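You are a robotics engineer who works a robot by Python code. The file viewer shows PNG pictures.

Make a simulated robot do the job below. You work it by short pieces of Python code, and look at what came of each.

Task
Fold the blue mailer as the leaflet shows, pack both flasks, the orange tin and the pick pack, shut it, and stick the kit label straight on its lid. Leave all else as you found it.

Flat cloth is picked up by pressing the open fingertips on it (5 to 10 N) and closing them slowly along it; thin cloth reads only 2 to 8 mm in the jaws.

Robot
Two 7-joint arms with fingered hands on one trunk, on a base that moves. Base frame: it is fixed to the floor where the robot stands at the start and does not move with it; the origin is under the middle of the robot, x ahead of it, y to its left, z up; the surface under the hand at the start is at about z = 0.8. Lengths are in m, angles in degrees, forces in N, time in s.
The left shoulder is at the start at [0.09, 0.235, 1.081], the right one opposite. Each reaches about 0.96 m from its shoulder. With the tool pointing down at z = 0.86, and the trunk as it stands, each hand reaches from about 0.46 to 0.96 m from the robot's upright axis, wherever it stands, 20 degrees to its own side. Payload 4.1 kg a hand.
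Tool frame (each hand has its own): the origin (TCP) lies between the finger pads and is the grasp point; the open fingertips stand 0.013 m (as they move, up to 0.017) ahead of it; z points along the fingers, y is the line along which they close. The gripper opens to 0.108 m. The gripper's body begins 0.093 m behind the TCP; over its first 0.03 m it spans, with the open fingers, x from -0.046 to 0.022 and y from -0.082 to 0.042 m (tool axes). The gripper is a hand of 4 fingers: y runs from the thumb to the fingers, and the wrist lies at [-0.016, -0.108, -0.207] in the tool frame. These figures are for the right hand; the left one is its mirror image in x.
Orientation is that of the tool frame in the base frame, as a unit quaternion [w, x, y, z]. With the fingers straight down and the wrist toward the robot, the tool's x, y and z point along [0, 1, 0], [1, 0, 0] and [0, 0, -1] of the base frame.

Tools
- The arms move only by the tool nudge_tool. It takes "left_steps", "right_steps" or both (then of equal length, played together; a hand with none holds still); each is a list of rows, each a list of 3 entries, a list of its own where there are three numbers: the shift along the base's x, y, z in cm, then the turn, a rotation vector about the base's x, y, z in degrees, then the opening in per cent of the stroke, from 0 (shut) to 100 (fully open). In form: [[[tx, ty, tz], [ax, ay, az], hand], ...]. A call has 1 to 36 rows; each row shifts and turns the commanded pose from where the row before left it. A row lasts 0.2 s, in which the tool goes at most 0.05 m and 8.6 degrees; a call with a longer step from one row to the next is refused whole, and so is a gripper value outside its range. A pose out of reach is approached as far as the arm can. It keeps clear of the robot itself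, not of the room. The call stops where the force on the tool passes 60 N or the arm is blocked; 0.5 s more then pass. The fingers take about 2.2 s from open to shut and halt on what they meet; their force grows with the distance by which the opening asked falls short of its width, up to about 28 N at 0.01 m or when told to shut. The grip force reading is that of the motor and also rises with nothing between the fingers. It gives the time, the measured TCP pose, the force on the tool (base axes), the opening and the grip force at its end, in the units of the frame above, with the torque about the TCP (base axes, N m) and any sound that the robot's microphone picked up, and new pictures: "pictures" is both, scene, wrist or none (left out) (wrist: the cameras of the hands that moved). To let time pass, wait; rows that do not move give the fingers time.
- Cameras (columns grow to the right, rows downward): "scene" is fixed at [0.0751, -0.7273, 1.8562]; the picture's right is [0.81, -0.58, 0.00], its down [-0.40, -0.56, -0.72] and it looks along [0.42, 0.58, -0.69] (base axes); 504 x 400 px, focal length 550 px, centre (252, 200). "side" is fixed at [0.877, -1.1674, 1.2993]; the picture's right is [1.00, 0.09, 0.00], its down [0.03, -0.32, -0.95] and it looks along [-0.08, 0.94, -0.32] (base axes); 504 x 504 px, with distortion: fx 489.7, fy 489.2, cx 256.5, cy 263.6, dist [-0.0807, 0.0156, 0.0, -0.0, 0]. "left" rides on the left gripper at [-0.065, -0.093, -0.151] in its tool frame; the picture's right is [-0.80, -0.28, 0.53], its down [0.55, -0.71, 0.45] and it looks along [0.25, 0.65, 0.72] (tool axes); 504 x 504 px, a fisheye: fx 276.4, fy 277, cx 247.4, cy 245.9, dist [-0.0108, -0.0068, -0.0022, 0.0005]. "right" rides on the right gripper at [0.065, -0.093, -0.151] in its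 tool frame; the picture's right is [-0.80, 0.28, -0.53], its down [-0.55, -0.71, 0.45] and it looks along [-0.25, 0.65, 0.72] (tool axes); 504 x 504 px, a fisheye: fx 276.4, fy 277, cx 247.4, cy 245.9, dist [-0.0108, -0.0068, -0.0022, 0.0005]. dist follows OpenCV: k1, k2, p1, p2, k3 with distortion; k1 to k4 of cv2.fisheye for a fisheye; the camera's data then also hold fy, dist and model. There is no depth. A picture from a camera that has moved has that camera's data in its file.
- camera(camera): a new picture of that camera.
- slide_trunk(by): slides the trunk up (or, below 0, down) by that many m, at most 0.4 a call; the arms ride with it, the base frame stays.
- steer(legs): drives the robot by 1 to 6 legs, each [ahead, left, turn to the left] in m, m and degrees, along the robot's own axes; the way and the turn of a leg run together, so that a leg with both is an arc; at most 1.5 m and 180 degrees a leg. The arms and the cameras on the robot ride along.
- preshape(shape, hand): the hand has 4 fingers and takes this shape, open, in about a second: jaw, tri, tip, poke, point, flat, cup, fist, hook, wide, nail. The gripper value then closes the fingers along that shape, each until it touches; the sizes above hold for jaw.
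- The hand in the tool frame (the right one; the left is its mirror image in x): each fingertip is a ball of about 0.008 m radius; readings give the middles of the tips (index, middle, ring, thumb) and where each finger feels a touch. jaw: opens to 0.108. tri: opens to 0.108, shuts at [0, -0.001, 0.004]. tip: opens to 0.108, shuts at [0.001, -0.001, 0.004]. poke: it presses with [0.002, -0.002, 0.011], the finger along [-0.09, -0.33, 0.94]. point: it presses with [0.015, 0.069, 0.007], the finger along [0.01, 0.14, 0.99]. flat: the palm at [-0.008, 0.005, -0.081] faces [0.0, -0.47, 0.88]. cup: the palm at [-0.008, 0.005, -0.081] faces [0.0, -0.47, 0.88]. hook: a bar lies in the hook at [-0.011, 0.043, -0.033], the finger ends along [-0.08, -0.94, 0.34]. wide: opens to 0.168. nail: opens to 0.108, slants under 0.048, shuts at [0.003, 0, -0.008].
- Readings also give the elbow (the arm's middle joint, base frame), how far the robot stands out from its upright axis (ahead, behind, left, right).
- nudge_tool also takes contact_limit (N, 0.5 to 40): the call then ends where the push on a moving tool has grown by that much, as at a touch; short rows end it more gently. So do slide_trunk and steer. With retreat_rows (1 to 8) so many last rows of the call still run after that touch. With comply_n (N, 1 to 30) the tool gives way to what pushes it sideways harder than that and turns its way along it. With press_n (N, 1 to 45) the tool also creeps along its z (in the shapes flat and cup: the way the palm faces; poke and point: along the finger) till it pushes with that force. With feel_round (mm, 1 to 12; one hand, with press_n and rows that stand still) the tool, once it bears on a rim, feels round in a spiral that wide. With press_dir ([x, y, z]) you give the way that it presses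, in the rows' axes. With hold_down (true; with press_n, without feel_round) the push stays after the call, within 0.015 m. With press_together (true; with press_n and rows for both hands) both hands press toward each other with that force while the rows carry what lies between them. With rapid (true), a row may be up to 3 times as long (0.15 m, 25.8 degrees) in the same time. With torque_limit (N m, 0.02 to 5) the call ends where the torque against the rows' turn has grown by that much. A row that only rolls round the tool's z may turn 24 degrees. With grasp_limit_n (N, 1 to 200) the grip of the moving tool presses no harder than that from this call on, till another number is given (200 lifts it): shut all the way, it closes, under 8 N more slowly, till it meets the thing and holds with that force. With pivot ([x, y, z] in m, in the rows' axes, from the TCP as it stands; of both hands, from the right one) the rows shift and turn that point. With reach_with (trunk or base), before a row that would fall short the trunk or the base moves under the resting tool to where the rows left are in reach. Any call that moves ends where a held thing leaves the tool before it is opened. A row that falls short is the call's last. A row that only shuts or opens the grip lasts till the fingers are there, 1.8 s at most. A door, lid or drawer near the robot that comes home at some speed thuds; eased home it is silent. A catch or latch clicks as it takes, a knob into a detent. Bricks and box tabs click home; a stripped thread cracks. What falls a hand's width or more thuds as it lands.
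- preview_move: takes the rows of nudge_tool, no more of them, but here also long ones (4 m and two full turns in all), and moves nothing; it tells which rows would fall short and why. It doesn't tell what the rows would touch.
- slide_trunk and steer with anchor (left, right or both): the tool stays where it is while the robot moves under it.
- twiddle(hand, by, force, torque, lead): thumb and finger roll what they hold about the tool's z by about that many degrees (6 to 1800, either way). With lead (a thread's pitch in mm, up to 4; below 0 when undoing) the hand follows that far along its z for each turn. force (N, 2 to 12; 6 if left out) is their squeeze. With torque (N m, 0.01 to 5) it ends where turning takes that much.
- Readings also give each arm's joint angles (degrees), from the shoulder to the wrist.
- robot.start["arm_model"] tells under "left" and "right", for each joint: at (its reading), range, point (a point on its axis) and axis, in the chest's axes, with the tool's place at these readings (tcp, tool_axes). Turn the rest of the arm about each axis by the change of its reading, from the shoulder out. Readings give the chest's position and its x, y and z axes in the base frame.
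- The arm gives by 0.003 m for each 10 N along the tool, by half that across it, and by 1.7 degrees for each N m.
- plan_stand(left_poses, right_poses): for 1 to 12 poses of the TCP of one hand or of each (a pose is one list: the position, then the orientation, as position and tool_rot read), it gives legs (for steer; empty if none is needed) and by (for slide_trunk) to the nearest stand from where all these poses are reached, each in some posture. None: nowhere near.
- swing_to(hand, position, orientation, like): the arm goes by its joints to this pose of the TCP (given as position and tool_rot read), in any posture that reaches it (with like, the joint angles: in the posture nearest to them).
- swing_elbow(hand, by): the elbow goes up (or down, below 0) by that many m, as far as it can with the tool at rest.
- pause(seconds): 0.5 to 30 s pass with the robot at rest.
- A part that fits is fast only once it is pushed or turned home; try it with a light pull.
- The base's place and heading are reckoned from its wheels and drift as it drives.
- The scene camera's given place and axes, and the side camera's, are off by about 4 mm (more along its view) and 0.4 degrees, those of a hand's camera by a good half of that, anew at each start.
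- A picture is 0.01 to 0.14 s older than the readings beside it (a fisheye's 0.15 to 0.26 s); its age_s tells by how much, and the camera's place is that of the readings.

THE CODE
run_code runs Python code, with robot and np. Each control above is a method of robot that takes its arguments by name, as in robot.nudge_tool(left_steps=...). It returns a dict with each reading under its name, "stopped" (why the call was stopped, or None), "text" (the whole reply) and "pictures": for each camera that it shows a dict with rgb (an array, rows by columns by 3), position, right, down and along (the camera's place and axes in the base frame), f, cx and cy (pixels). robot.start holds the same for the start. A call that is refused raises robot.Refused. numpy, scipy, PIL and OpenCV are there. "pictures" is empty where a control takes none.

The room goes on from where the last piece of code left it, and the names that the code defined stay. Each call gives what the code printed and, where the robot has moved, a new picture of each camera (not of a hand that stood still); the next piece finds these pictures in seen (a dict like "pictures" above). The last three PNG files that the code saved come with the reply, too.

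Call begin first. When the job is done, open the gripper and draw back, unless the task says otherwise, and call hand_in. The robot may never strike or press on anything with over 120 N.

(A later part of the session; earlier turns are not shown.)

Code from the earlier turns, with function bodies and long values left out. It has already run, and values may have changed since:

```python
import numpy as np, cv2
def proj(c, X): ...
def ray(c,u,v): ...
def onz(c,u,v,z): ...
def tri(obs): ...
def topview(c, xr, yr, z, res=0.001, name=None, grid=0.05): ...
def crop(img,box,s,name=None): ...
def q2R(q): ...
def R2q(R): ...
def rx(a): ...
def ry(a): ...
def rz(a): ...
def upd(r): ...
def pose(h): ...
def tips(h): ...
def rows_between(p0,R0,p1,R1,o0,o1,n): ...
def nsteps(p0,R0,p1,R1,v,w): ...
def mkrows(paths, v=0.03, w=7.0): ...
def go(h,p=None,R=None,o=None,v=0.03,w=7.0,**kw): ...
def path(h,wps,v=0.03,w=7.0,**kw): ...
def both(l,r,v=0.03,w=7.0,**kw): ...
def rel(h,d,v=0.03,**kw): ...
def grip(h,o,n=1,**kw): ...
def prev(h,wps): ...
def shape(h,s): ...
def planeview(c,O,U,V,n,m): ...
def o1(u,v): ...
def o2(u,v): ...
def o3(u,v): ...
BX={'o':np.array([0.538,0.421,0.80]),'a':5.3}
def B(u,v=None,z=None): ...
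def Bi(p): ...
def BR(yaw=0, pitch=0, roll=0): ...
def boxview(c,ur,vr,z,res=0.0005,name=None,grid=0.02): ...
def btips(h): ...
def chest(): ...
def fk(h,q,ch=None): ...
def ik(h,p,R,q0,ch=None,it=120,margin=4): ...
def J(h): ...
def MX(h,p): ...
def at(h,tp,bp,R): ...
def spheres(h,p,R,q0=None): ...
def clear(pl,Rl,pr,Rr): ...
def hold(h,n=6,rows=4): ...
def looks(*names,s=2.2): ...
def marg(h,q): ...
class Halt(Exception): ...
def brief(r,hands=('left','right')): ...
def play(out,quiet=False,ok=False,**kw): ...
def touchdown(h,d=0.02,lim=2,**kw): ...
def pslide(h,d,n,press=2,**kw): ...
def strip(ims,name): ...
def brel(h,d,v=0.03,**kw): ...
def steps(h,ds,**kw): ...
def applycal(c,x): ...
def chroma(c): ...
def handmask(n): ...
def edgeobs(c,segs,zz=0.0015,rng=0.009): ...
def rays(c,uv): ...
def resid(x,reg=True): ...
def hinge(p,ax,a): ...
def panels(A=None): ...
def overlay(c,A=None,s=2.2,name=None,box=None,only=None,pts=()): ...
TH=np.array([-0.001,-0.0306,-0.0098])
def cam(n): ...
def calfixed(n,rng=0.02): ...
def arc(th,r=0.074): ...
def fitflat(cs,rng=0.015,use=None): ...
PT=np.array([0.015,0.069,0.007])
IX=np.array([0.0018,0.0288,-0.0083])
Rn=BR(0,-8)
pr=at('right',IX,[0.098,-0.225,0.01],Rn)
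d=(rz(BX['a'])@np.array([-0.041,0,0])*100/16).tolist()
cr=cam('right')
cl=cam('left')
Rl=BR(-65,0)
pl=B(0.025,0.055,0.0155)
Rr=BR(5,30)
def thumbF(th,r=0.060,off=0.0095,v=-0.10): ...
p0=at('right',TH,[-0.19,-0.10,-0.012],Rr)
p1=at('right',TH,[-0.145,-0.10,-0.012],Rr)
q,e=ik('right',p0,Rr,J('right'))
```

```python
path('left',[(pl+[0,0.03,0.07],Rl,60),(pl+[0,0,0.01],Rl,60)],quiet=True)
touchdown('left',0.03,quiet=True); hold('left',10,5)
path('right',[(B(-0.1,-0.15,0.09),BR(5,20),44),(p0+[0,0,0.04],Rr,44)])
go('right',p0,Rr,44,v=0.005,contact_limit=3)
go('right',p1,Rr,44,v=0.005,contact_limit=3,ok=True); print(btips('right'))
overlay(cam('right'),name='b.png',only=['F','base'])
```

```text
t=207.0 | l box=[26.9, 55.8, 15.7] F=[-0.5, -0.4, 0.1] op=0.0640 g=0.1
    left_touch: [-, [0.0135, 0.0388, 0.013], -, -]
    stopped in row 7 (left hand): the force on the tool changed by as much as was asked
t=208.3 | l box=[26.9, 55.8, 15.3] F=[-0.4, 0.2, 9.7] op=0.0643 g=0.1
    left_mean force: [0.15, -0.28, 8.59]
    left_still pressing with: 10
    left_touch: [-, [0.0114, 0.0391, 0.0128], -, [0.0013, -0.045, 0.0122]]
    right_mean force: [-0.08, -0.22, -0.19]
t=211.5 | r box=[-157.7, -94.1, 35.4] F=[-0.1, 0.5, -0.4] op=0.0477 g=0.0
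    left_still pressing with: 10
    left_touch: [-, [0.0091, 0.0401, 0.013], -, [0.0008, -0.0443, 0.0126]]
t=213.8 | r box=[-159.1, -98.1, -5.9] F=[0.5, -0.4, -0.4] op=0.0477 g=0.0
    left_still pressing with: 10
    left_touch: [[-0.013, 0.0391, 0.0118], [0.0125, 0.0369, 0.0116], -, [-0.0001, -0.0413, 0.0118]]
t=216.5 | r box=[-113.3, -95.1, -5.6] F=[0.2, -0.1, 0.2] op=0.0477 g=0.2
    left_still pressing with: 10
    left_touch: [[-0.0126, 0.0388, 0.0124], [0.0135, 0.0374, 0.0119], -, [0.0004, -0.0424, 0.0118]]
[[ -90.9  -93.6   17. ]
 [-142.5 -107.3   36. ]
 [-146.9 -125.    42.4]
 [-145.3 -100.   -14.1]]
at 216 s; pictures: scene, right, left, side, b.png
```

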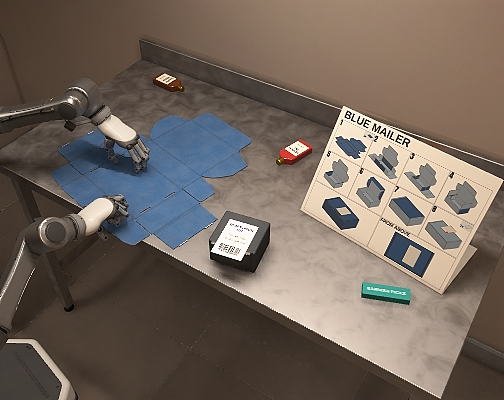

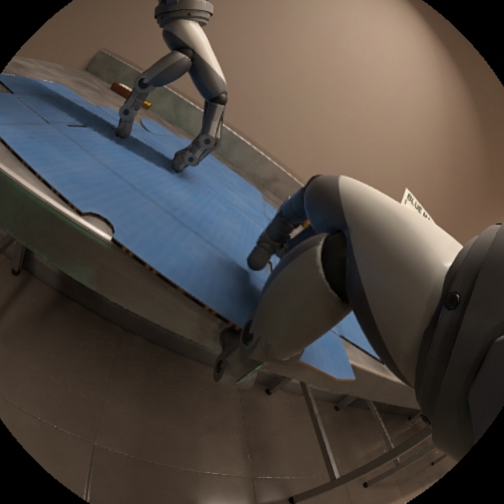

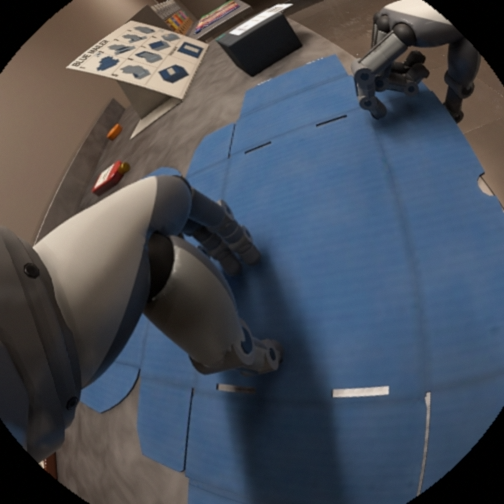

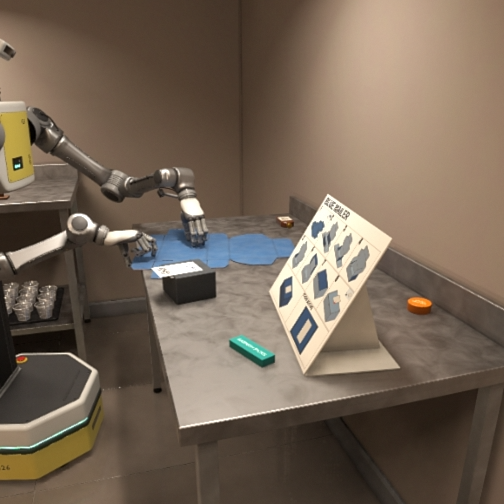

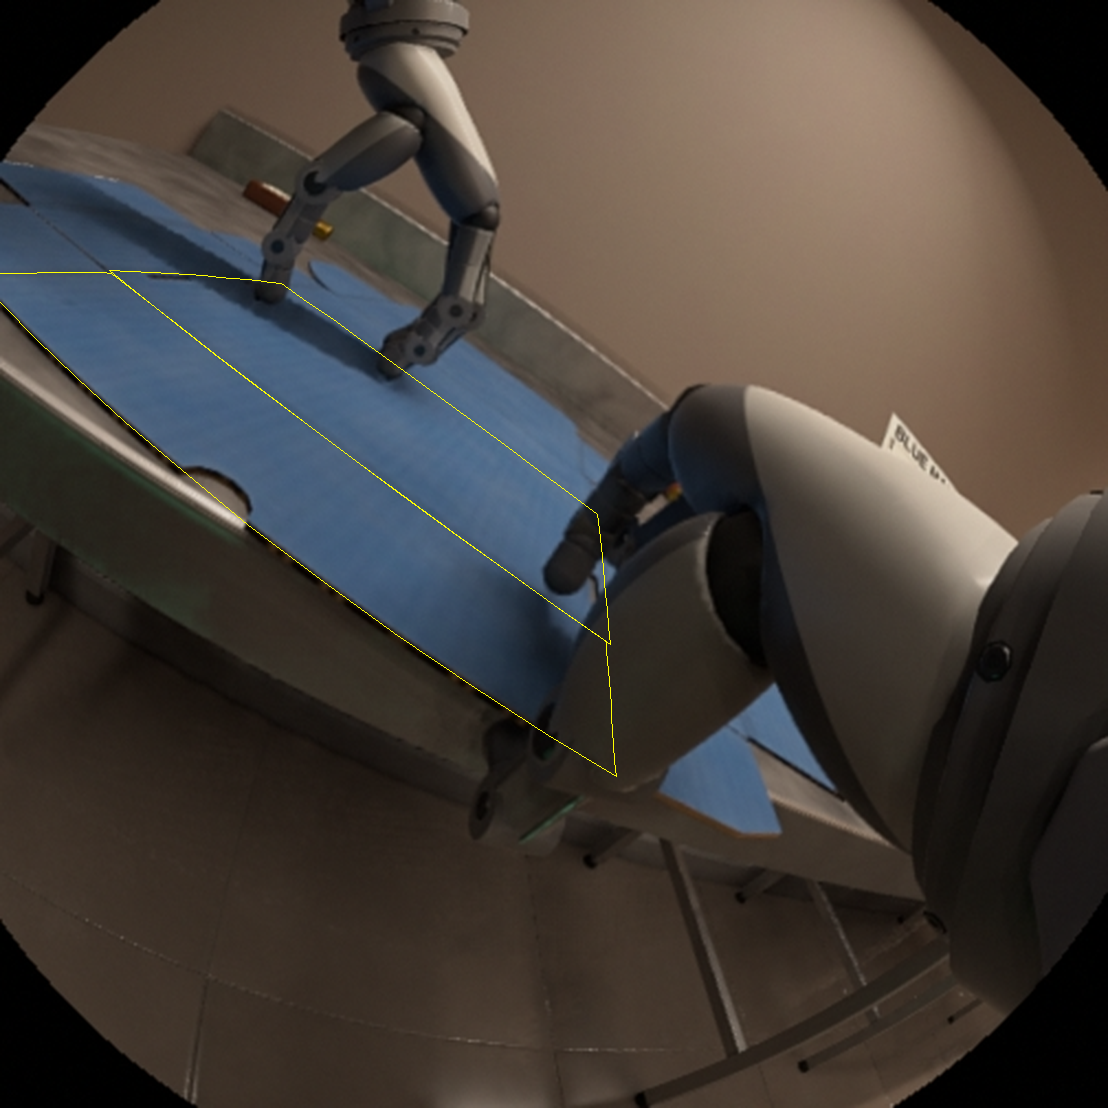

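```python
TH=np.array([-0.0016,-0.0317,-0.0092])
def fmean(h,t=1.0):
    r=upd(robot.pause(seconds=t)); f=np.array(r[h+'_mean force'])@rz(BX['a']); print('   mean',h,np.round(f,2),r.get(h+'_touch','')); return f
def poseF(th):
    R=BR(5+5*th/120,30-0.25*th); return at('right',TH,thumbF(th,r=0.0625-0.0025*min(1,th/20)),R),R,44
for a,b in ((0,15),(15,30),(30,60)):
    path('right',[poseF(t) for t in np.arange(a,b+0.1,5)],v=0.008,quiet=True); print(b,btips('right')[3]); fmean('right')
overlay(cam('right'),dict(F=60),name='b.png',only=['F','base','eFL'])
overlay(cam('left'),dict(F=60),name='a.png',only=['F','base','eFR'])
```

```text
15 [-145.2 -100.3    4.6]
   mean right [-0.79 -0.47 -3.5 ] [None, None, None, [-0.0019, -0.0293, -0.0136]]
30 [-139.6 -100.2   21.4]
   mean right [-2.59 -1.86 -3.44] [None, None, None, [-0.0018, -0.0282, -0.0141]]
60 [-120.1 -101.1   45.9]
   mean right [-4.39 -3.1  -3.3 ] [None, None, None, [-0.0011, -0.0261, -0.0125]]
at 224 s; pictures: scene, right, left, side, b.png, a.png
```

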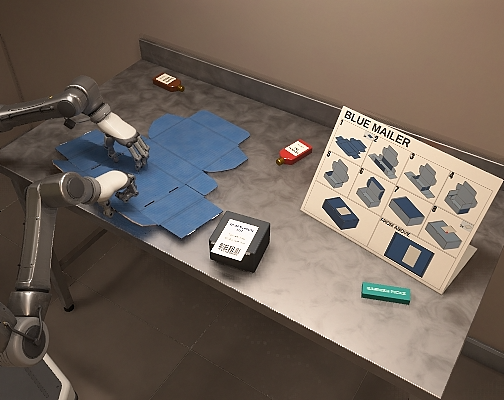

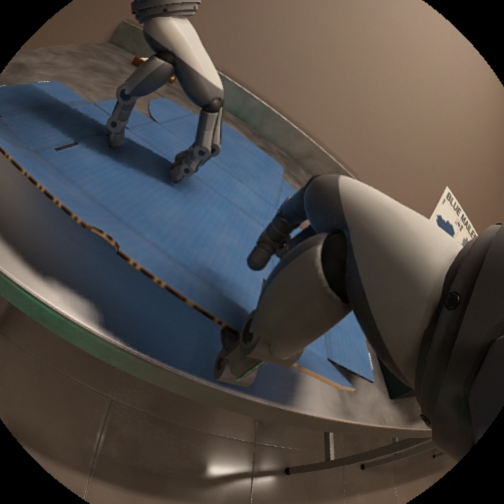

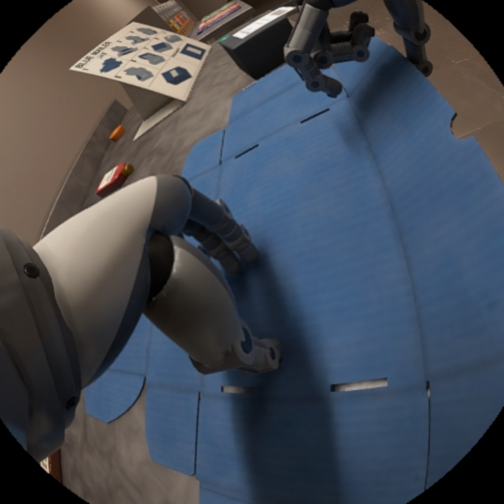

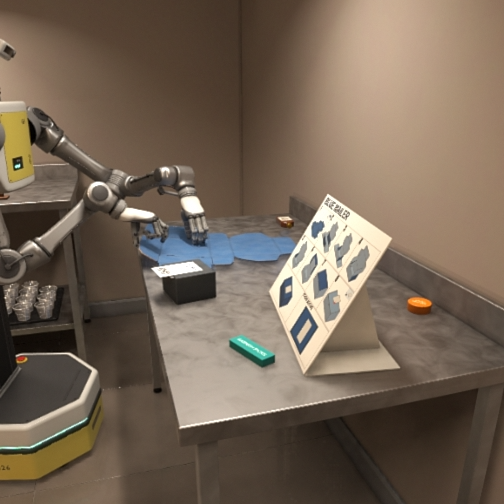

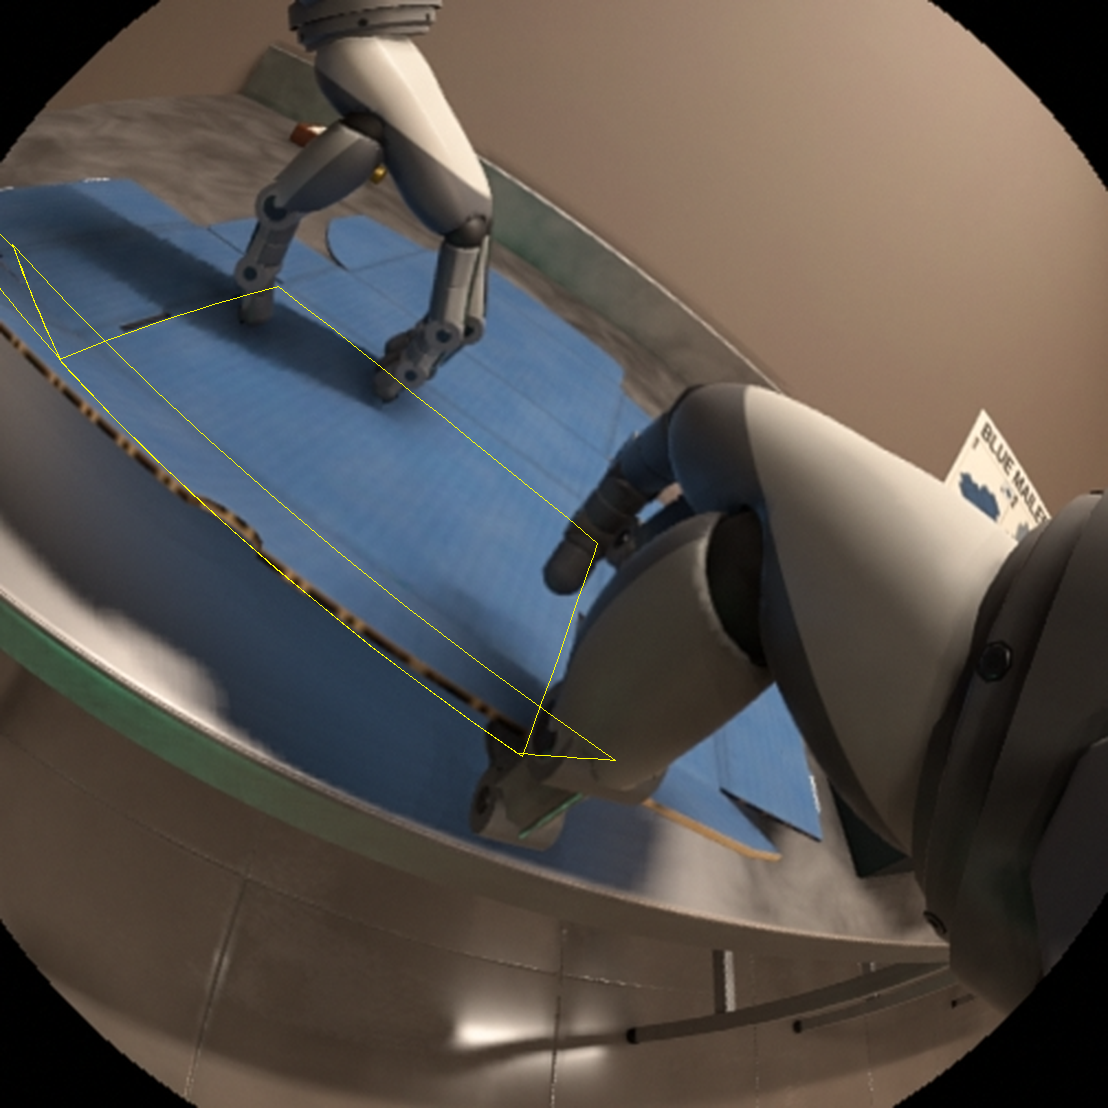

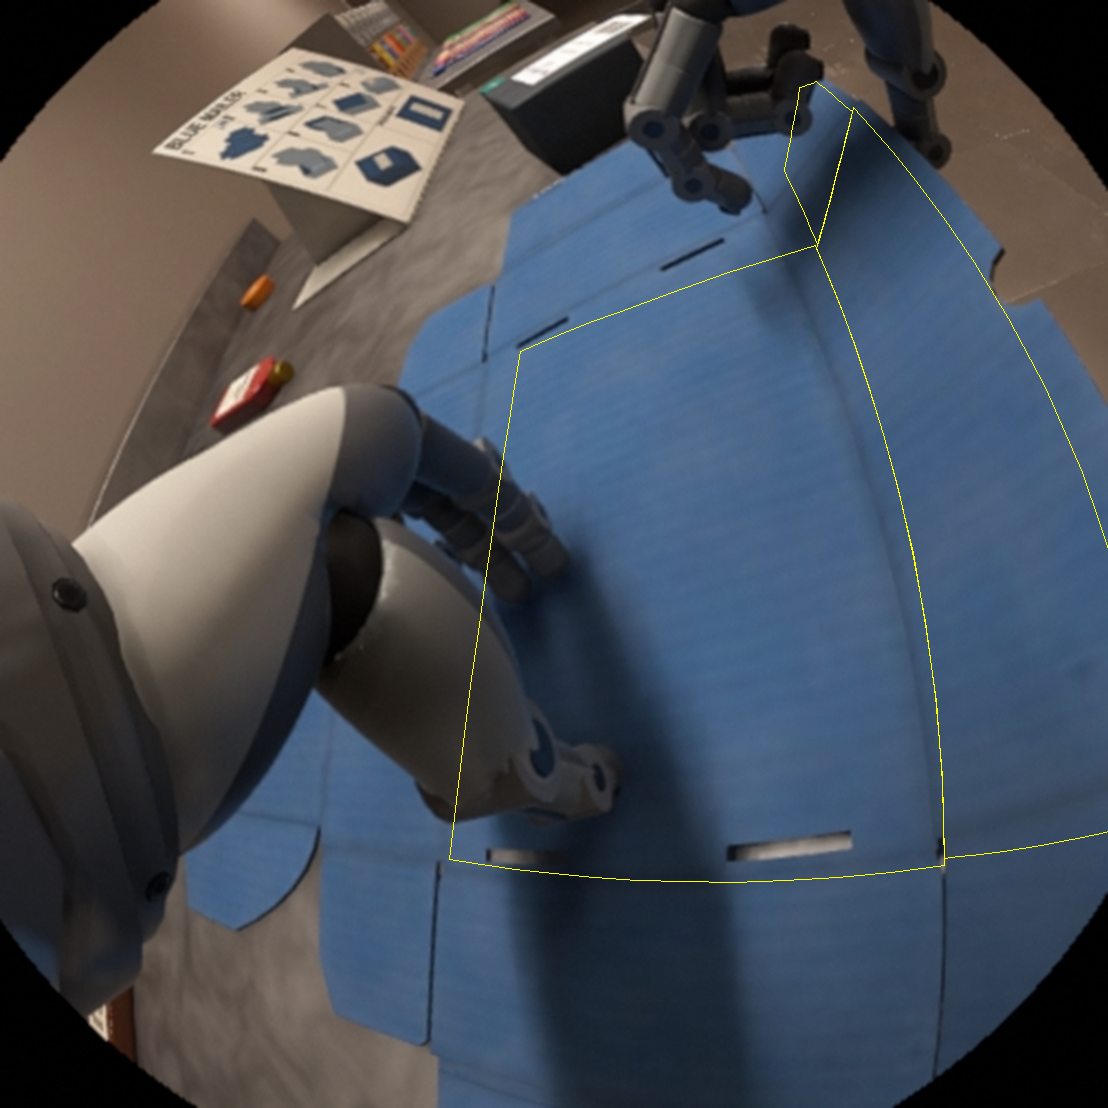

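```python
path('right',[poseF(t) for t in (50,40,30,20,10)],v=0.008,quiet=True); fmean('right')
p,R=pose('right'); brel('right',[-0.04,0,0],v=0.01,quiet=True); rel('right',[0,0,0.1],quiet=True)
rel('left',[0,0,0.07],quiet=True)
both([(B(0.0,0.2,0.14),BR(-45,0),None)],[(B(0.0,-0.2,0.14),BR(45,0),None)],quiet=True)
robot.pause(seconds=0.5)
cr=cam('right'); cl=cam('left')
fitflat([cr,cl],0.02,use=range(3,12)); fitflat([cr,cl],0.01,use=range(3,12))
overlay(cr,dict(F=15),name='b.png'); overlay(cl,dict(F=15),name='a.png')
```

```text
mean right [ 0.12 -0.01 -0.2 ] 
fit 99 med 0.0006 {'o': array([0.49079522, 0.41960973, 0.8       ]), 'a': np.float64(11.171939481914627)}
fit 99 med 0.0006 {'o': array([0.49084741, 0.41962956, 0.8       ]), 'a': np.float64(11.180031059200783)}
at 234 s; pictures: scene, right, left, side, b.png, a.png
```

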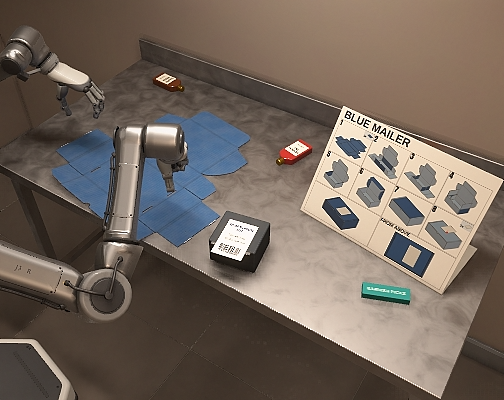

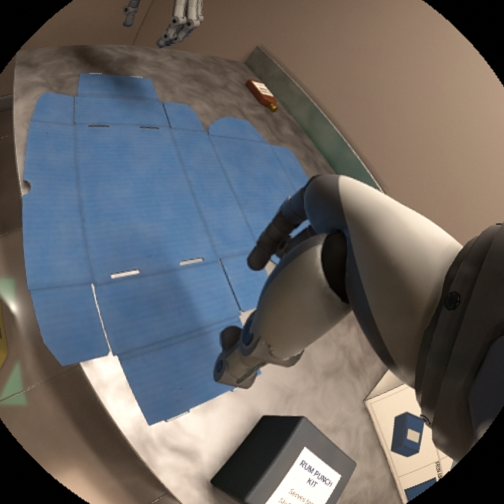

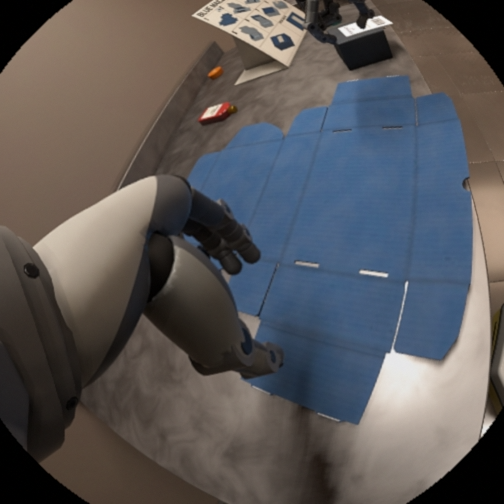

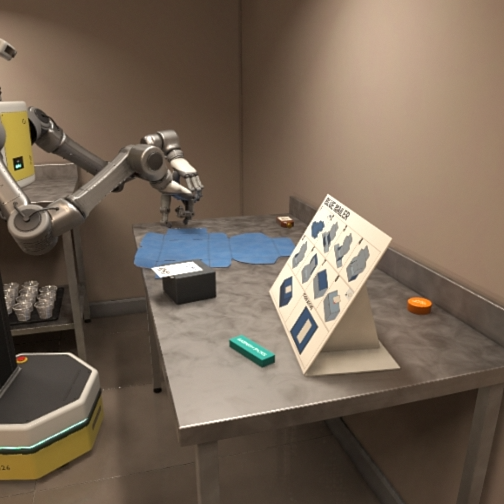

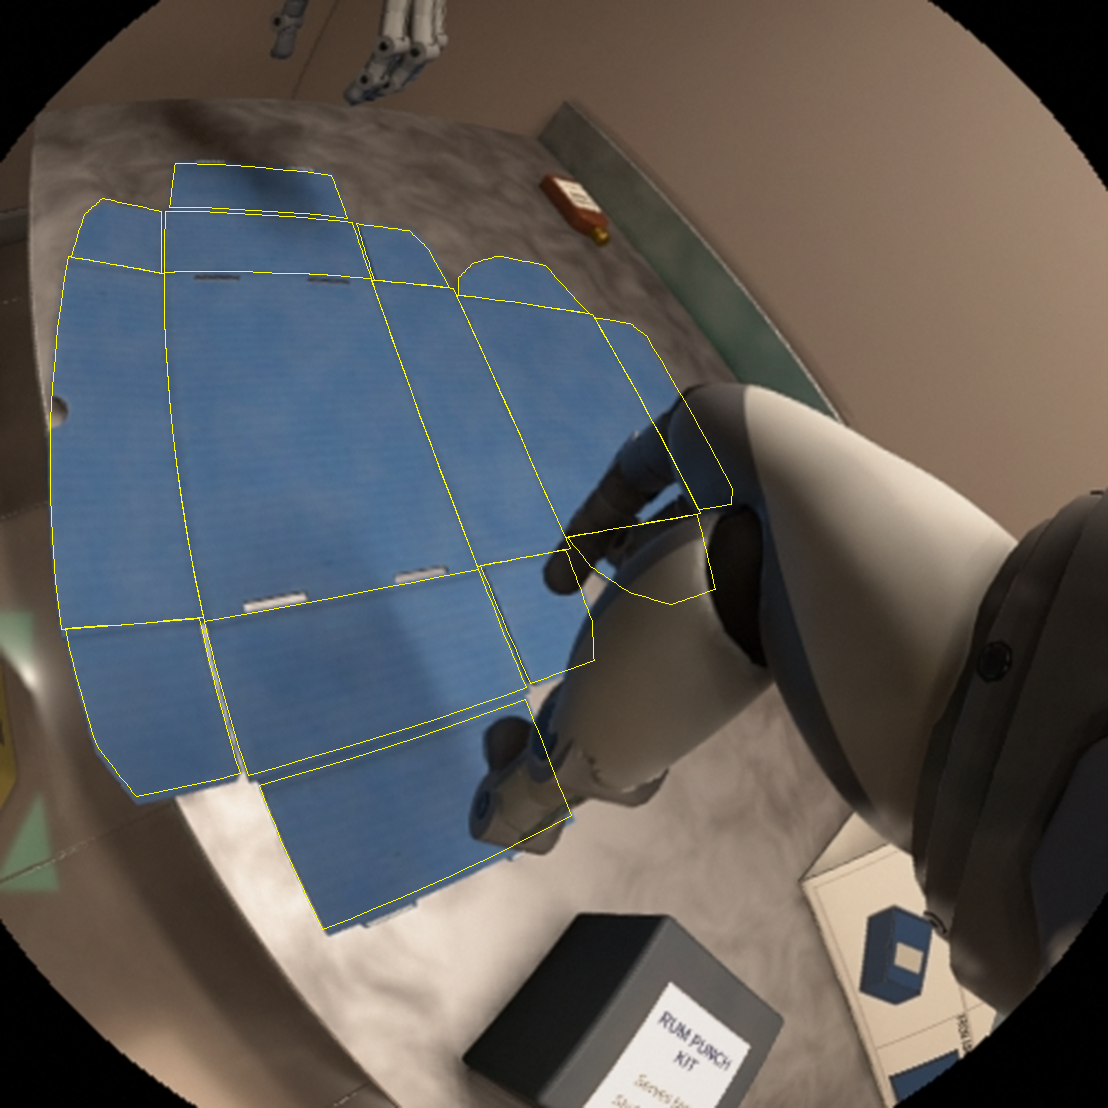

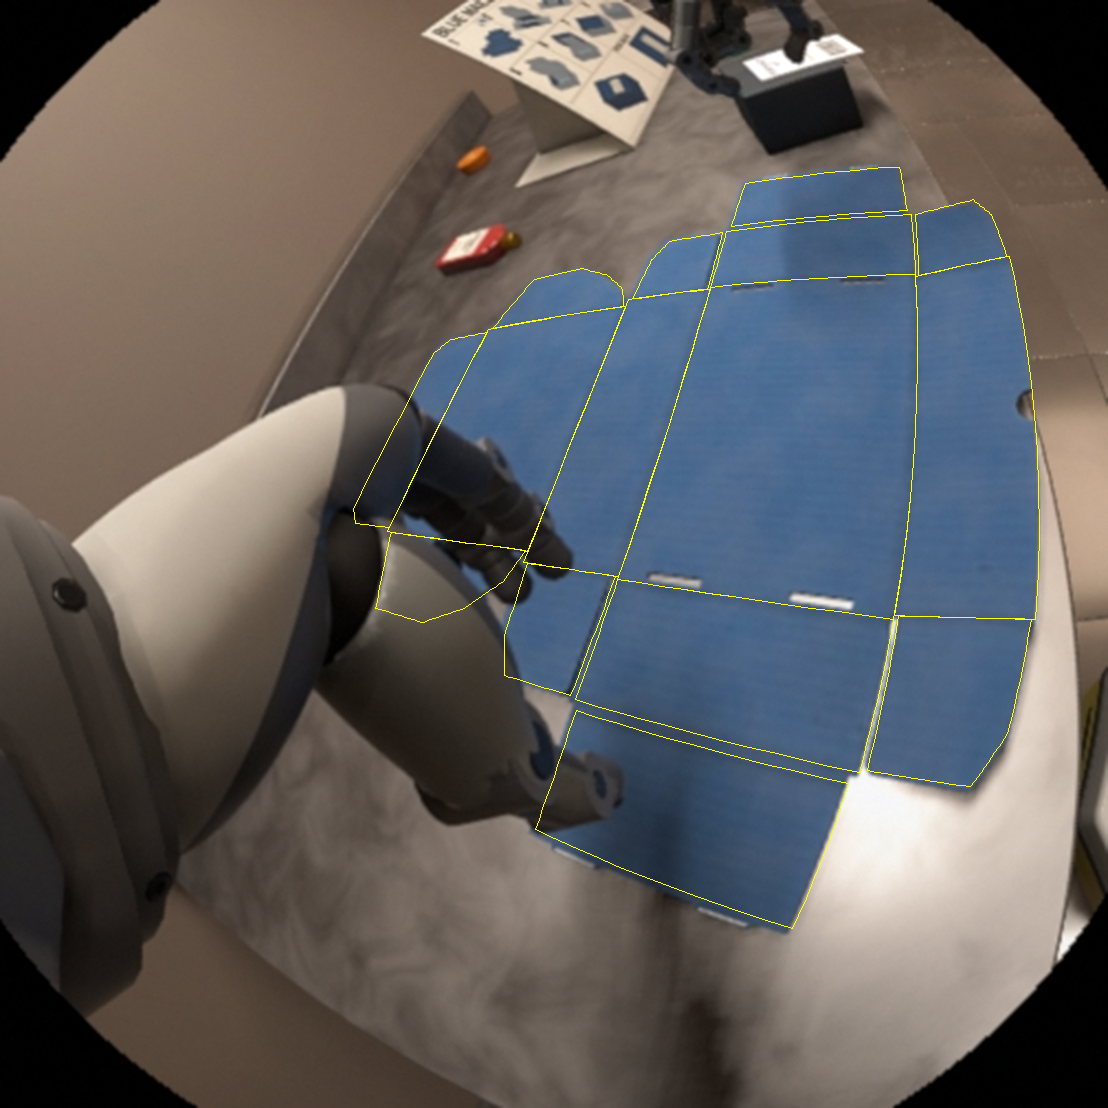

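```python
Rl=BR(-80,0); pl=B(0.012,0.052,0.0155)
def poseF(th,v=-0.055):
    R=BR(0,22-0.17*th,15*min(1,th/60)); return at('right',TH,thumbF(th,r=0.060,v=v),R),R,44
for t in (15,60,115): clear(pl,Rl,*poseF(t)[:2])
path('left',[(pl+[0,0.02,0.05],Rl,90),(pl+[0,0,0.008],Rl,90)],quiet=True)
touchdown('left',0.03,quiet=True); hold('left',22,8)
R=poseF(15)[1]
path('right',[(B(-0.12,-0.12,0.1),R,44),(at('right',TH,[-0.185,-0.055,0.04],R),R,44),(at('right',TH,[-0.18,-0.055,0.012],R),R,44)],quiet=True)
go('right',at('right',TH,[-0.165,-0.055,0.0105],R),R,v=0.004,quiet=True)
path('right',[poseF(t) for t in np.arange(20,60.1,5)],v=0.006,quiet=True); print(btips('right')[3]); fmean('right')
overlay(cam('right'),dict(F=60),name='b.png',only=['F','base','eFL'])
overlay(cam('left'),dict(F=60),name='a.png',only=['F','base','eFR'])
```

```text
gap 0.098 (np.int64(6), np.int64(6)) ik err 0.0000 0.0000 [ 45.  22. -39.  85.  64. -72. -29.] [  2.   7. -36. 117. -24. -66.  39.]
gap 0.085 (np.int64(6), np.int64(6)) ik err 0.0000 0.0000 [ 45.  22. -39.  85.  64. -72. -29.] [ 10.  11. -31. 121.  -4. -76.  43.]
gap 0.051 (np.int64(6), np.int64(6)) ik err 0.0000 0.0001 [ 45.  22. -39.  85.  64. -72. -29.] [ 23.  14. -29. 112.  11. -83.  45.]
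t=238.4 | l box=[13.6, 51.4, 17.2] F=[-0.7, 0.1, 1.3] op=0.0973 g=0.2
    left_touch: [-, [0.0107, 0.0587, 0.0124], -, -]
    stopped in row 6 (left hand): the force on the tool changed by as much as was asked
t=240.5 | l box=[13.7, 50.5, 14.6] F=[-3.7, 3.7, 23.0] op=0.0977 g=0.1
    left_mean force: [-2.45, 1.26, 18.91]
    left_still pressing with: 22
    left_touch: [-, [0.0095, 0.056, 0.0131], -, [0.0035, -0.0631, 0.0103]]
    right_mean force: [0.01, 0.15, 0.09]
[-120.6  -55.3   45.4]
   mean right [-2.72 -1.81 -4.64] [None, None, None, [-0.0012, -0.0258, -0.0116]]
at 249 s; pictures: scene, right, left, side, b.png, a.png
```

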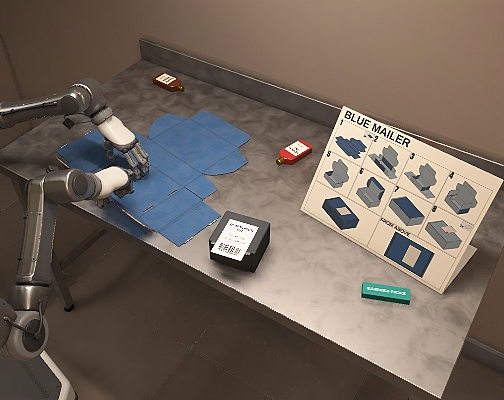

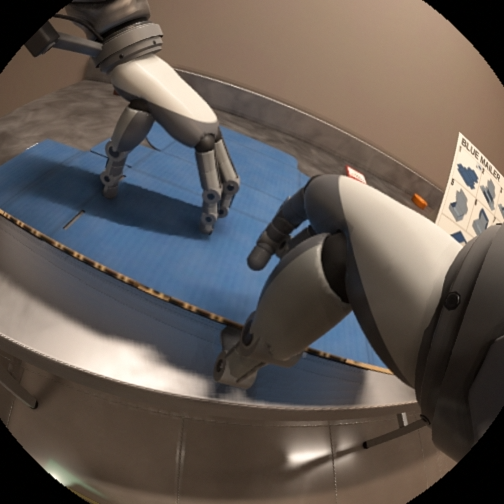

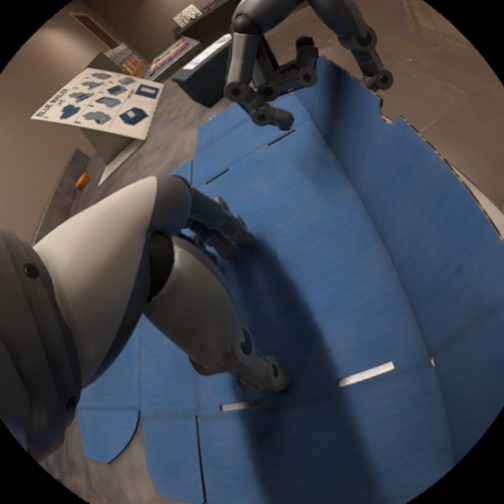

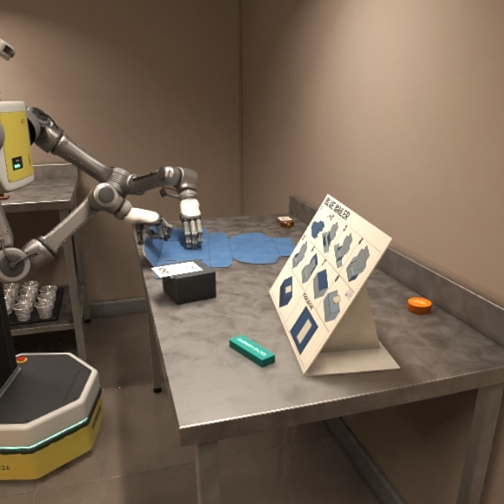

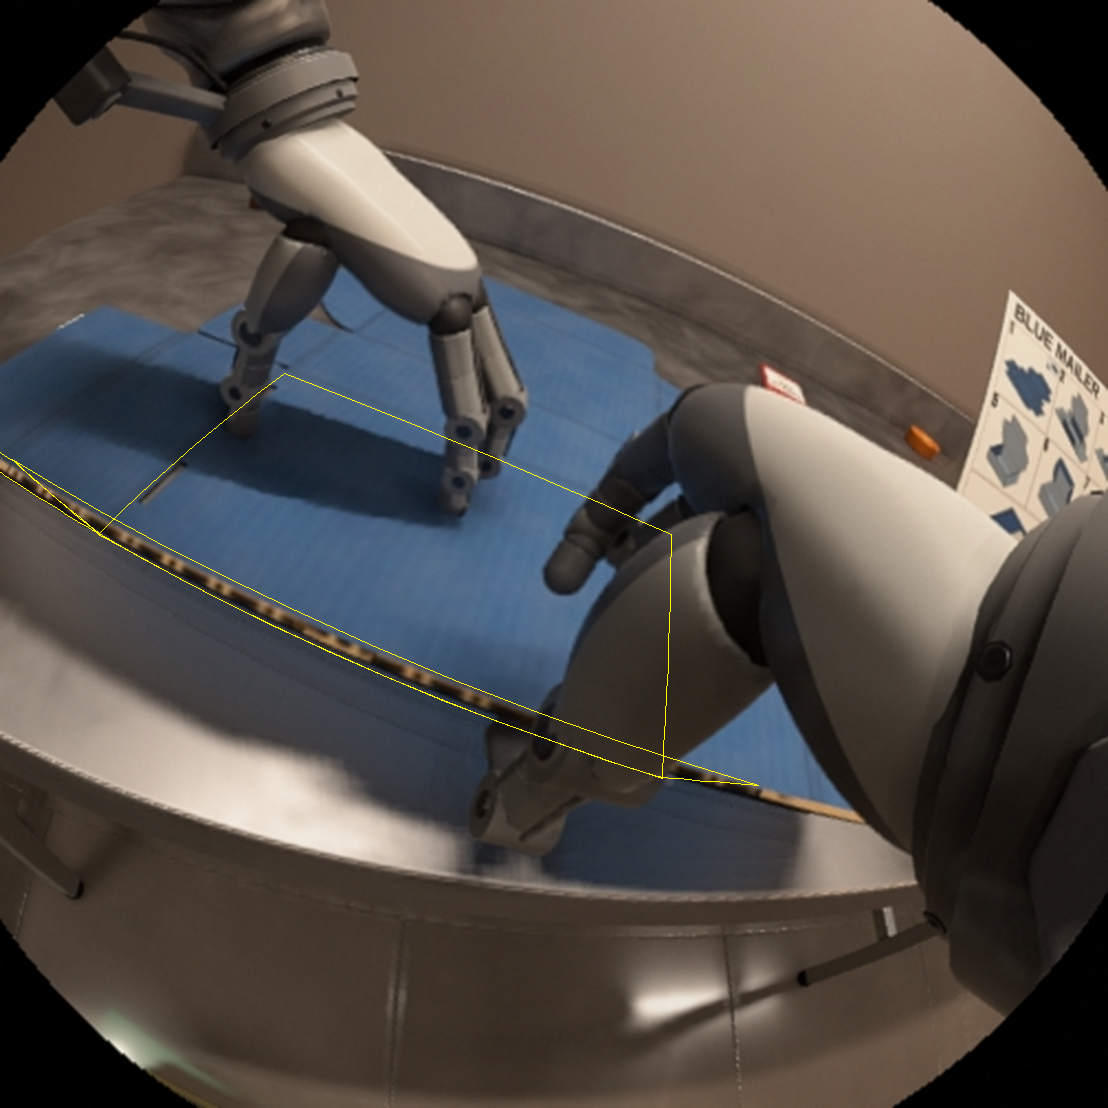

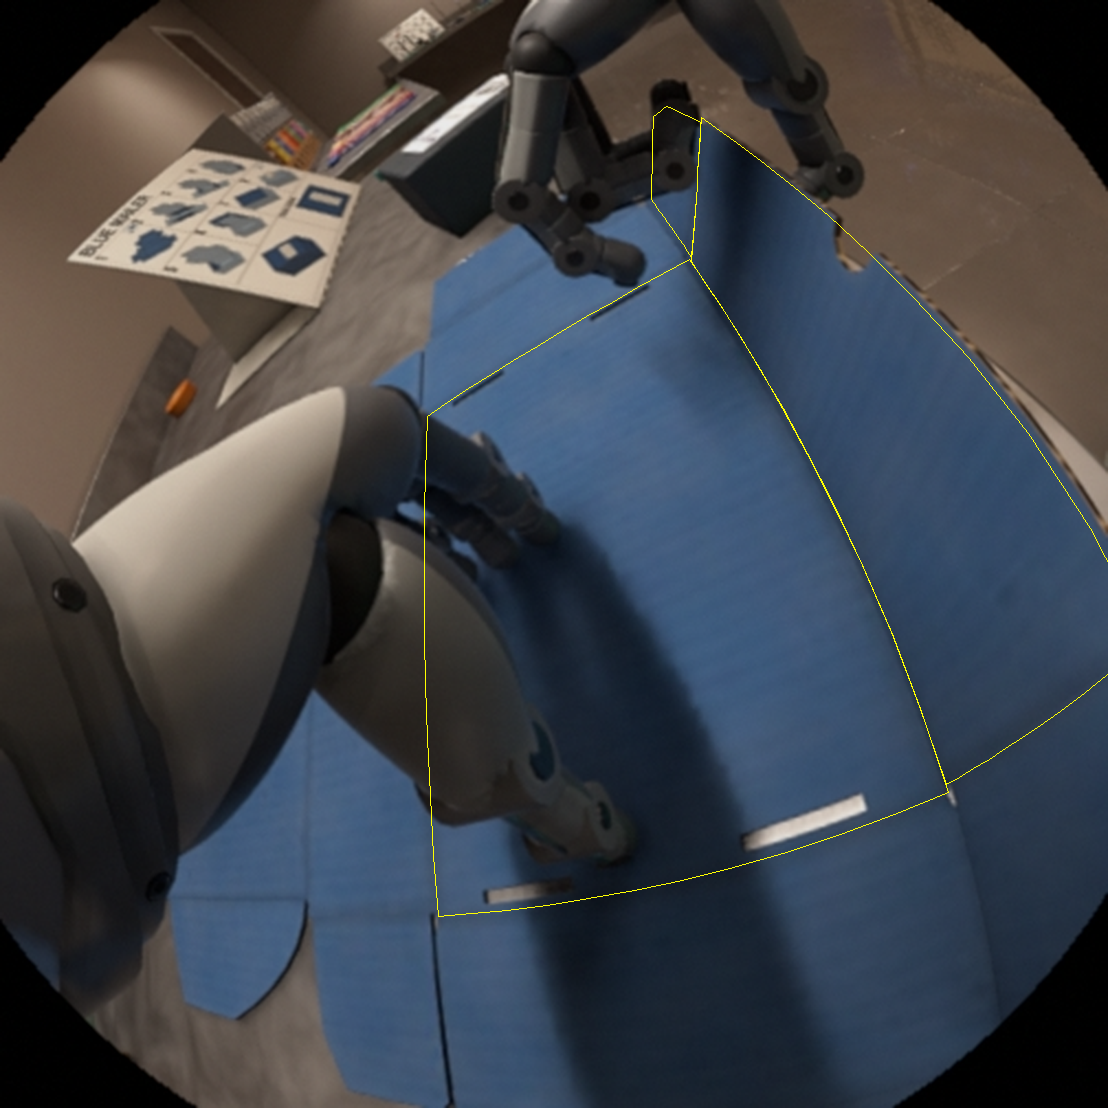

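```python
path('right',[poseF(t) for t in np.arange(65,115.1,5)],v=0.006,quiet=True); print(btips('right')[3]); fmean('right')
overlay(cam('left'),dict(F=115),name='a.png',only=['F','base','eFR'])
path('right',[poseF(t) for t in np.arange(105,69,-7)],v=0.008,quiet=True); fmean('right')
overlay(cam('left'),dict(F=90),name='b.png',only=['F','base','eFR'])
```

```text
[-64.2 -58.1  61.8]
   mean right [-4.67 -0.44  0.14] [None, None, None, [-0.0068, -0.0255, -0.0015]]
   mean right [-0.23  0.13 -0.25]
at 256 s; pictures: scene, right, side, a.png, b.png
```

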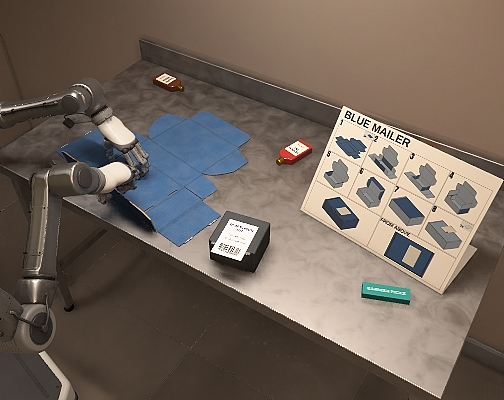

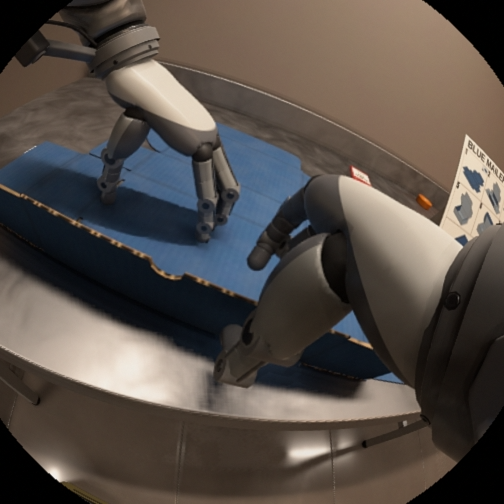

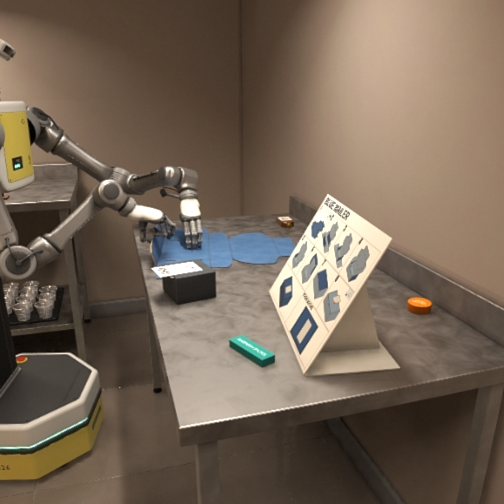

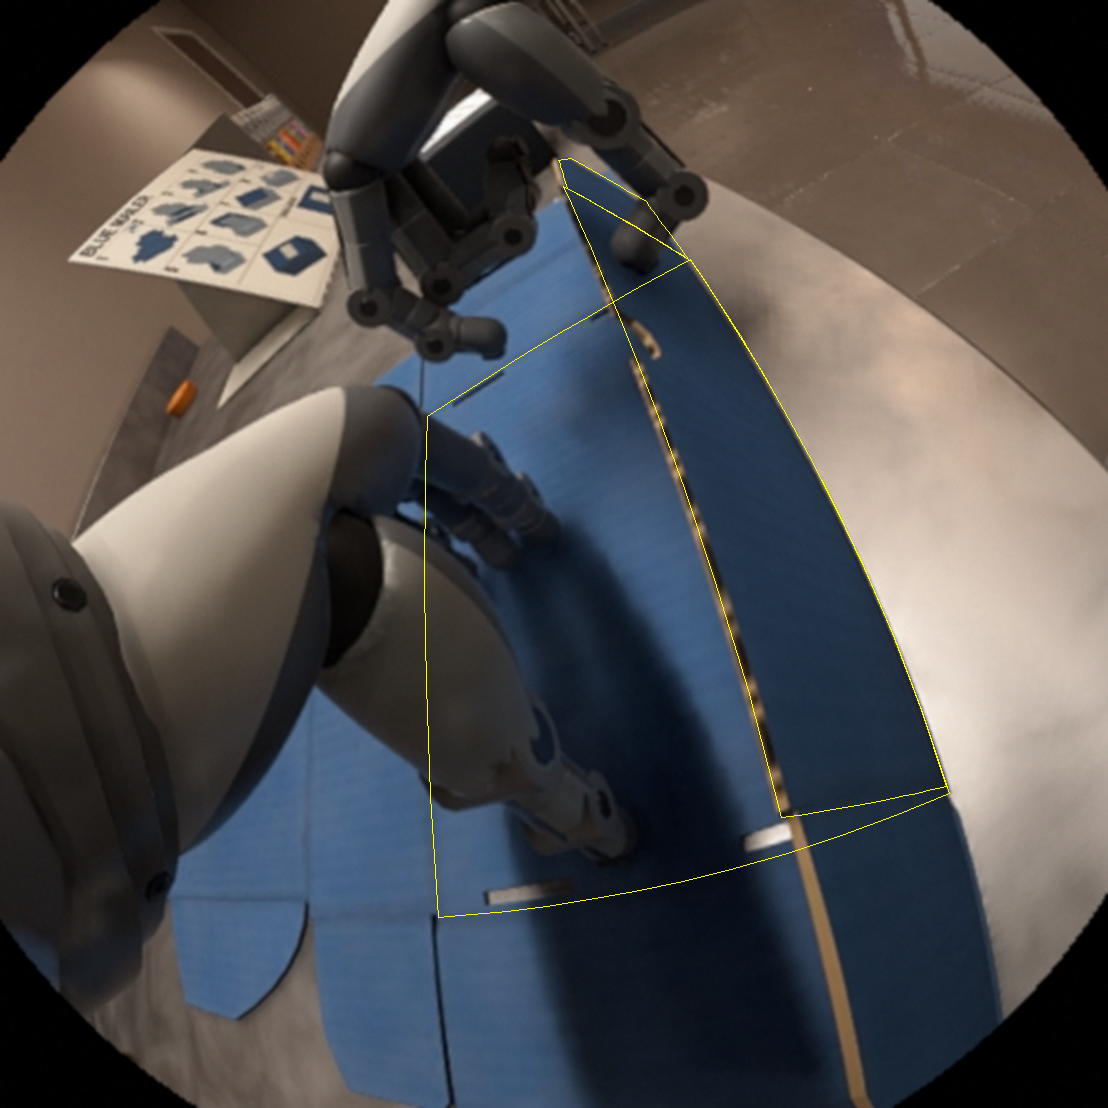

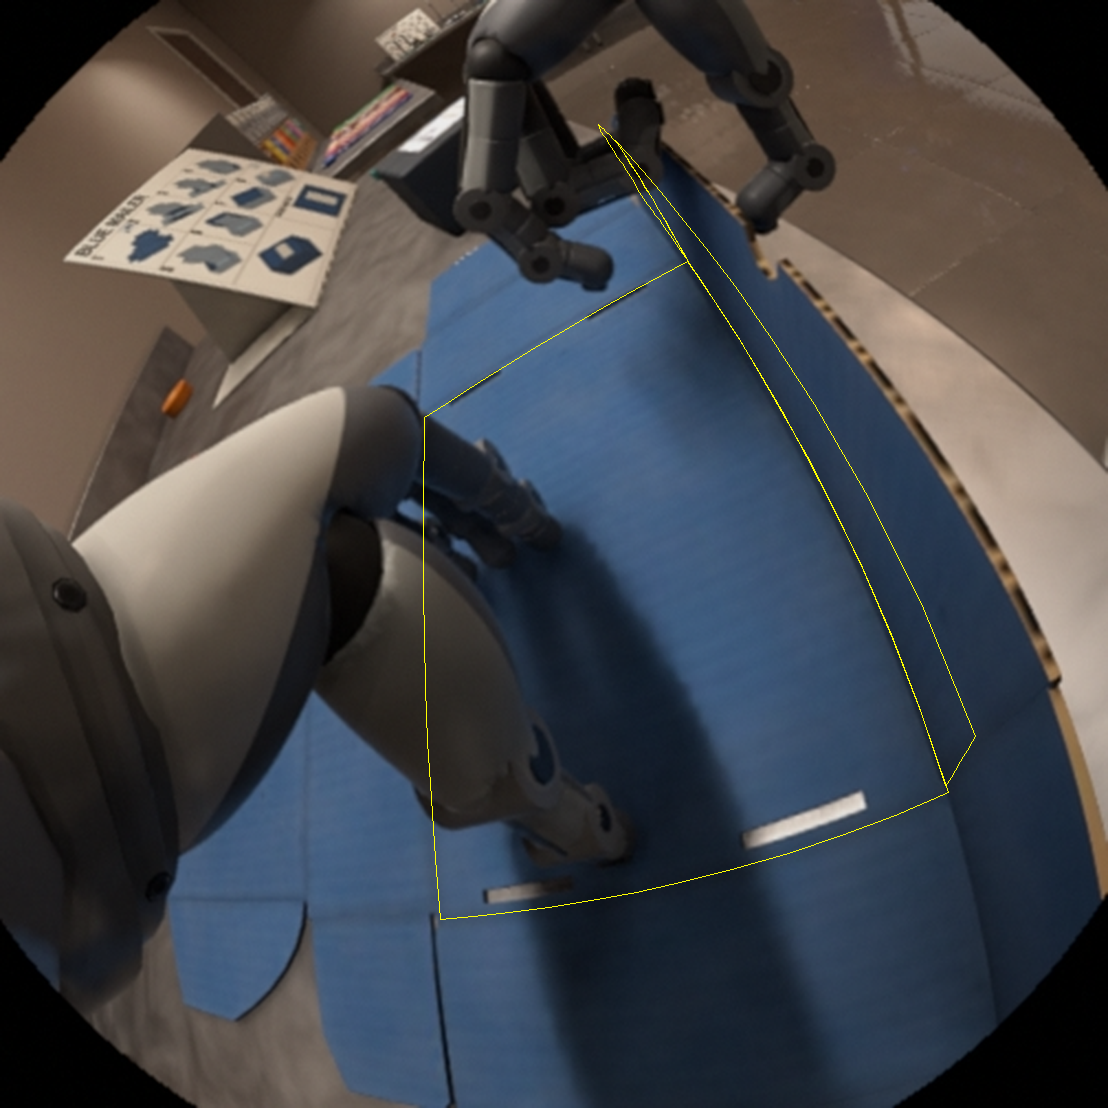

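```python
def ang_from(c,key,panel,idx,uv,A=None,s=2.2,box=(0,0),rng=(-10,200)):
    uv=(np.array(uv)+0.5)/s-0.5+box[:2]; best=[]
    for a in np.arange(*rng,0.5):
        q=panels(dict(A or {},**{key:a}))[panel][idx]; best.append((np.linalg.norm(proj(c,B(q))-uv),a))
    e,a=min(best); print(key,a,'err px %.1f'%e); return a
print(ang_from(cam('left'),'F','F',1,(1055,684)))
def poseF(th,v=-0.06):
    R=BR(0,max(4,22-0.17*th),15); return at('right',TH,thumbF(th,r=0.060,v=v),R),R,44
path('right',[poseF(t) for t in np.arange(75,130.1,5)],v=0.006,quiet=True); print(btips('right')[3]); fmean('right')
overlay(cam('left'),dict(F=130),name='a.png',only=['F','base','eFR'])
path('right',[poseF(t) for t in np.arange(122,72,-7)],v=0.008,quiet=True); fmean('right')
overlay(cam('left'),dict(F=90),name='b.png',only=['F','base','eFR'])
```

```text
F 78.0 err px 4.6
78.0
[-52.8 -61.   53.5]
   mean right [-5.15 -0.65  1.69] [None, None, None, [-0.0069, -0.0248, -0.0007]]
   mean right [-0.35  0.29  1.95] [None, None, [-0.0297, -0.0029, -0.0338], None]
at 263 s; pictures: scene, right, side, a.png, b.png
```

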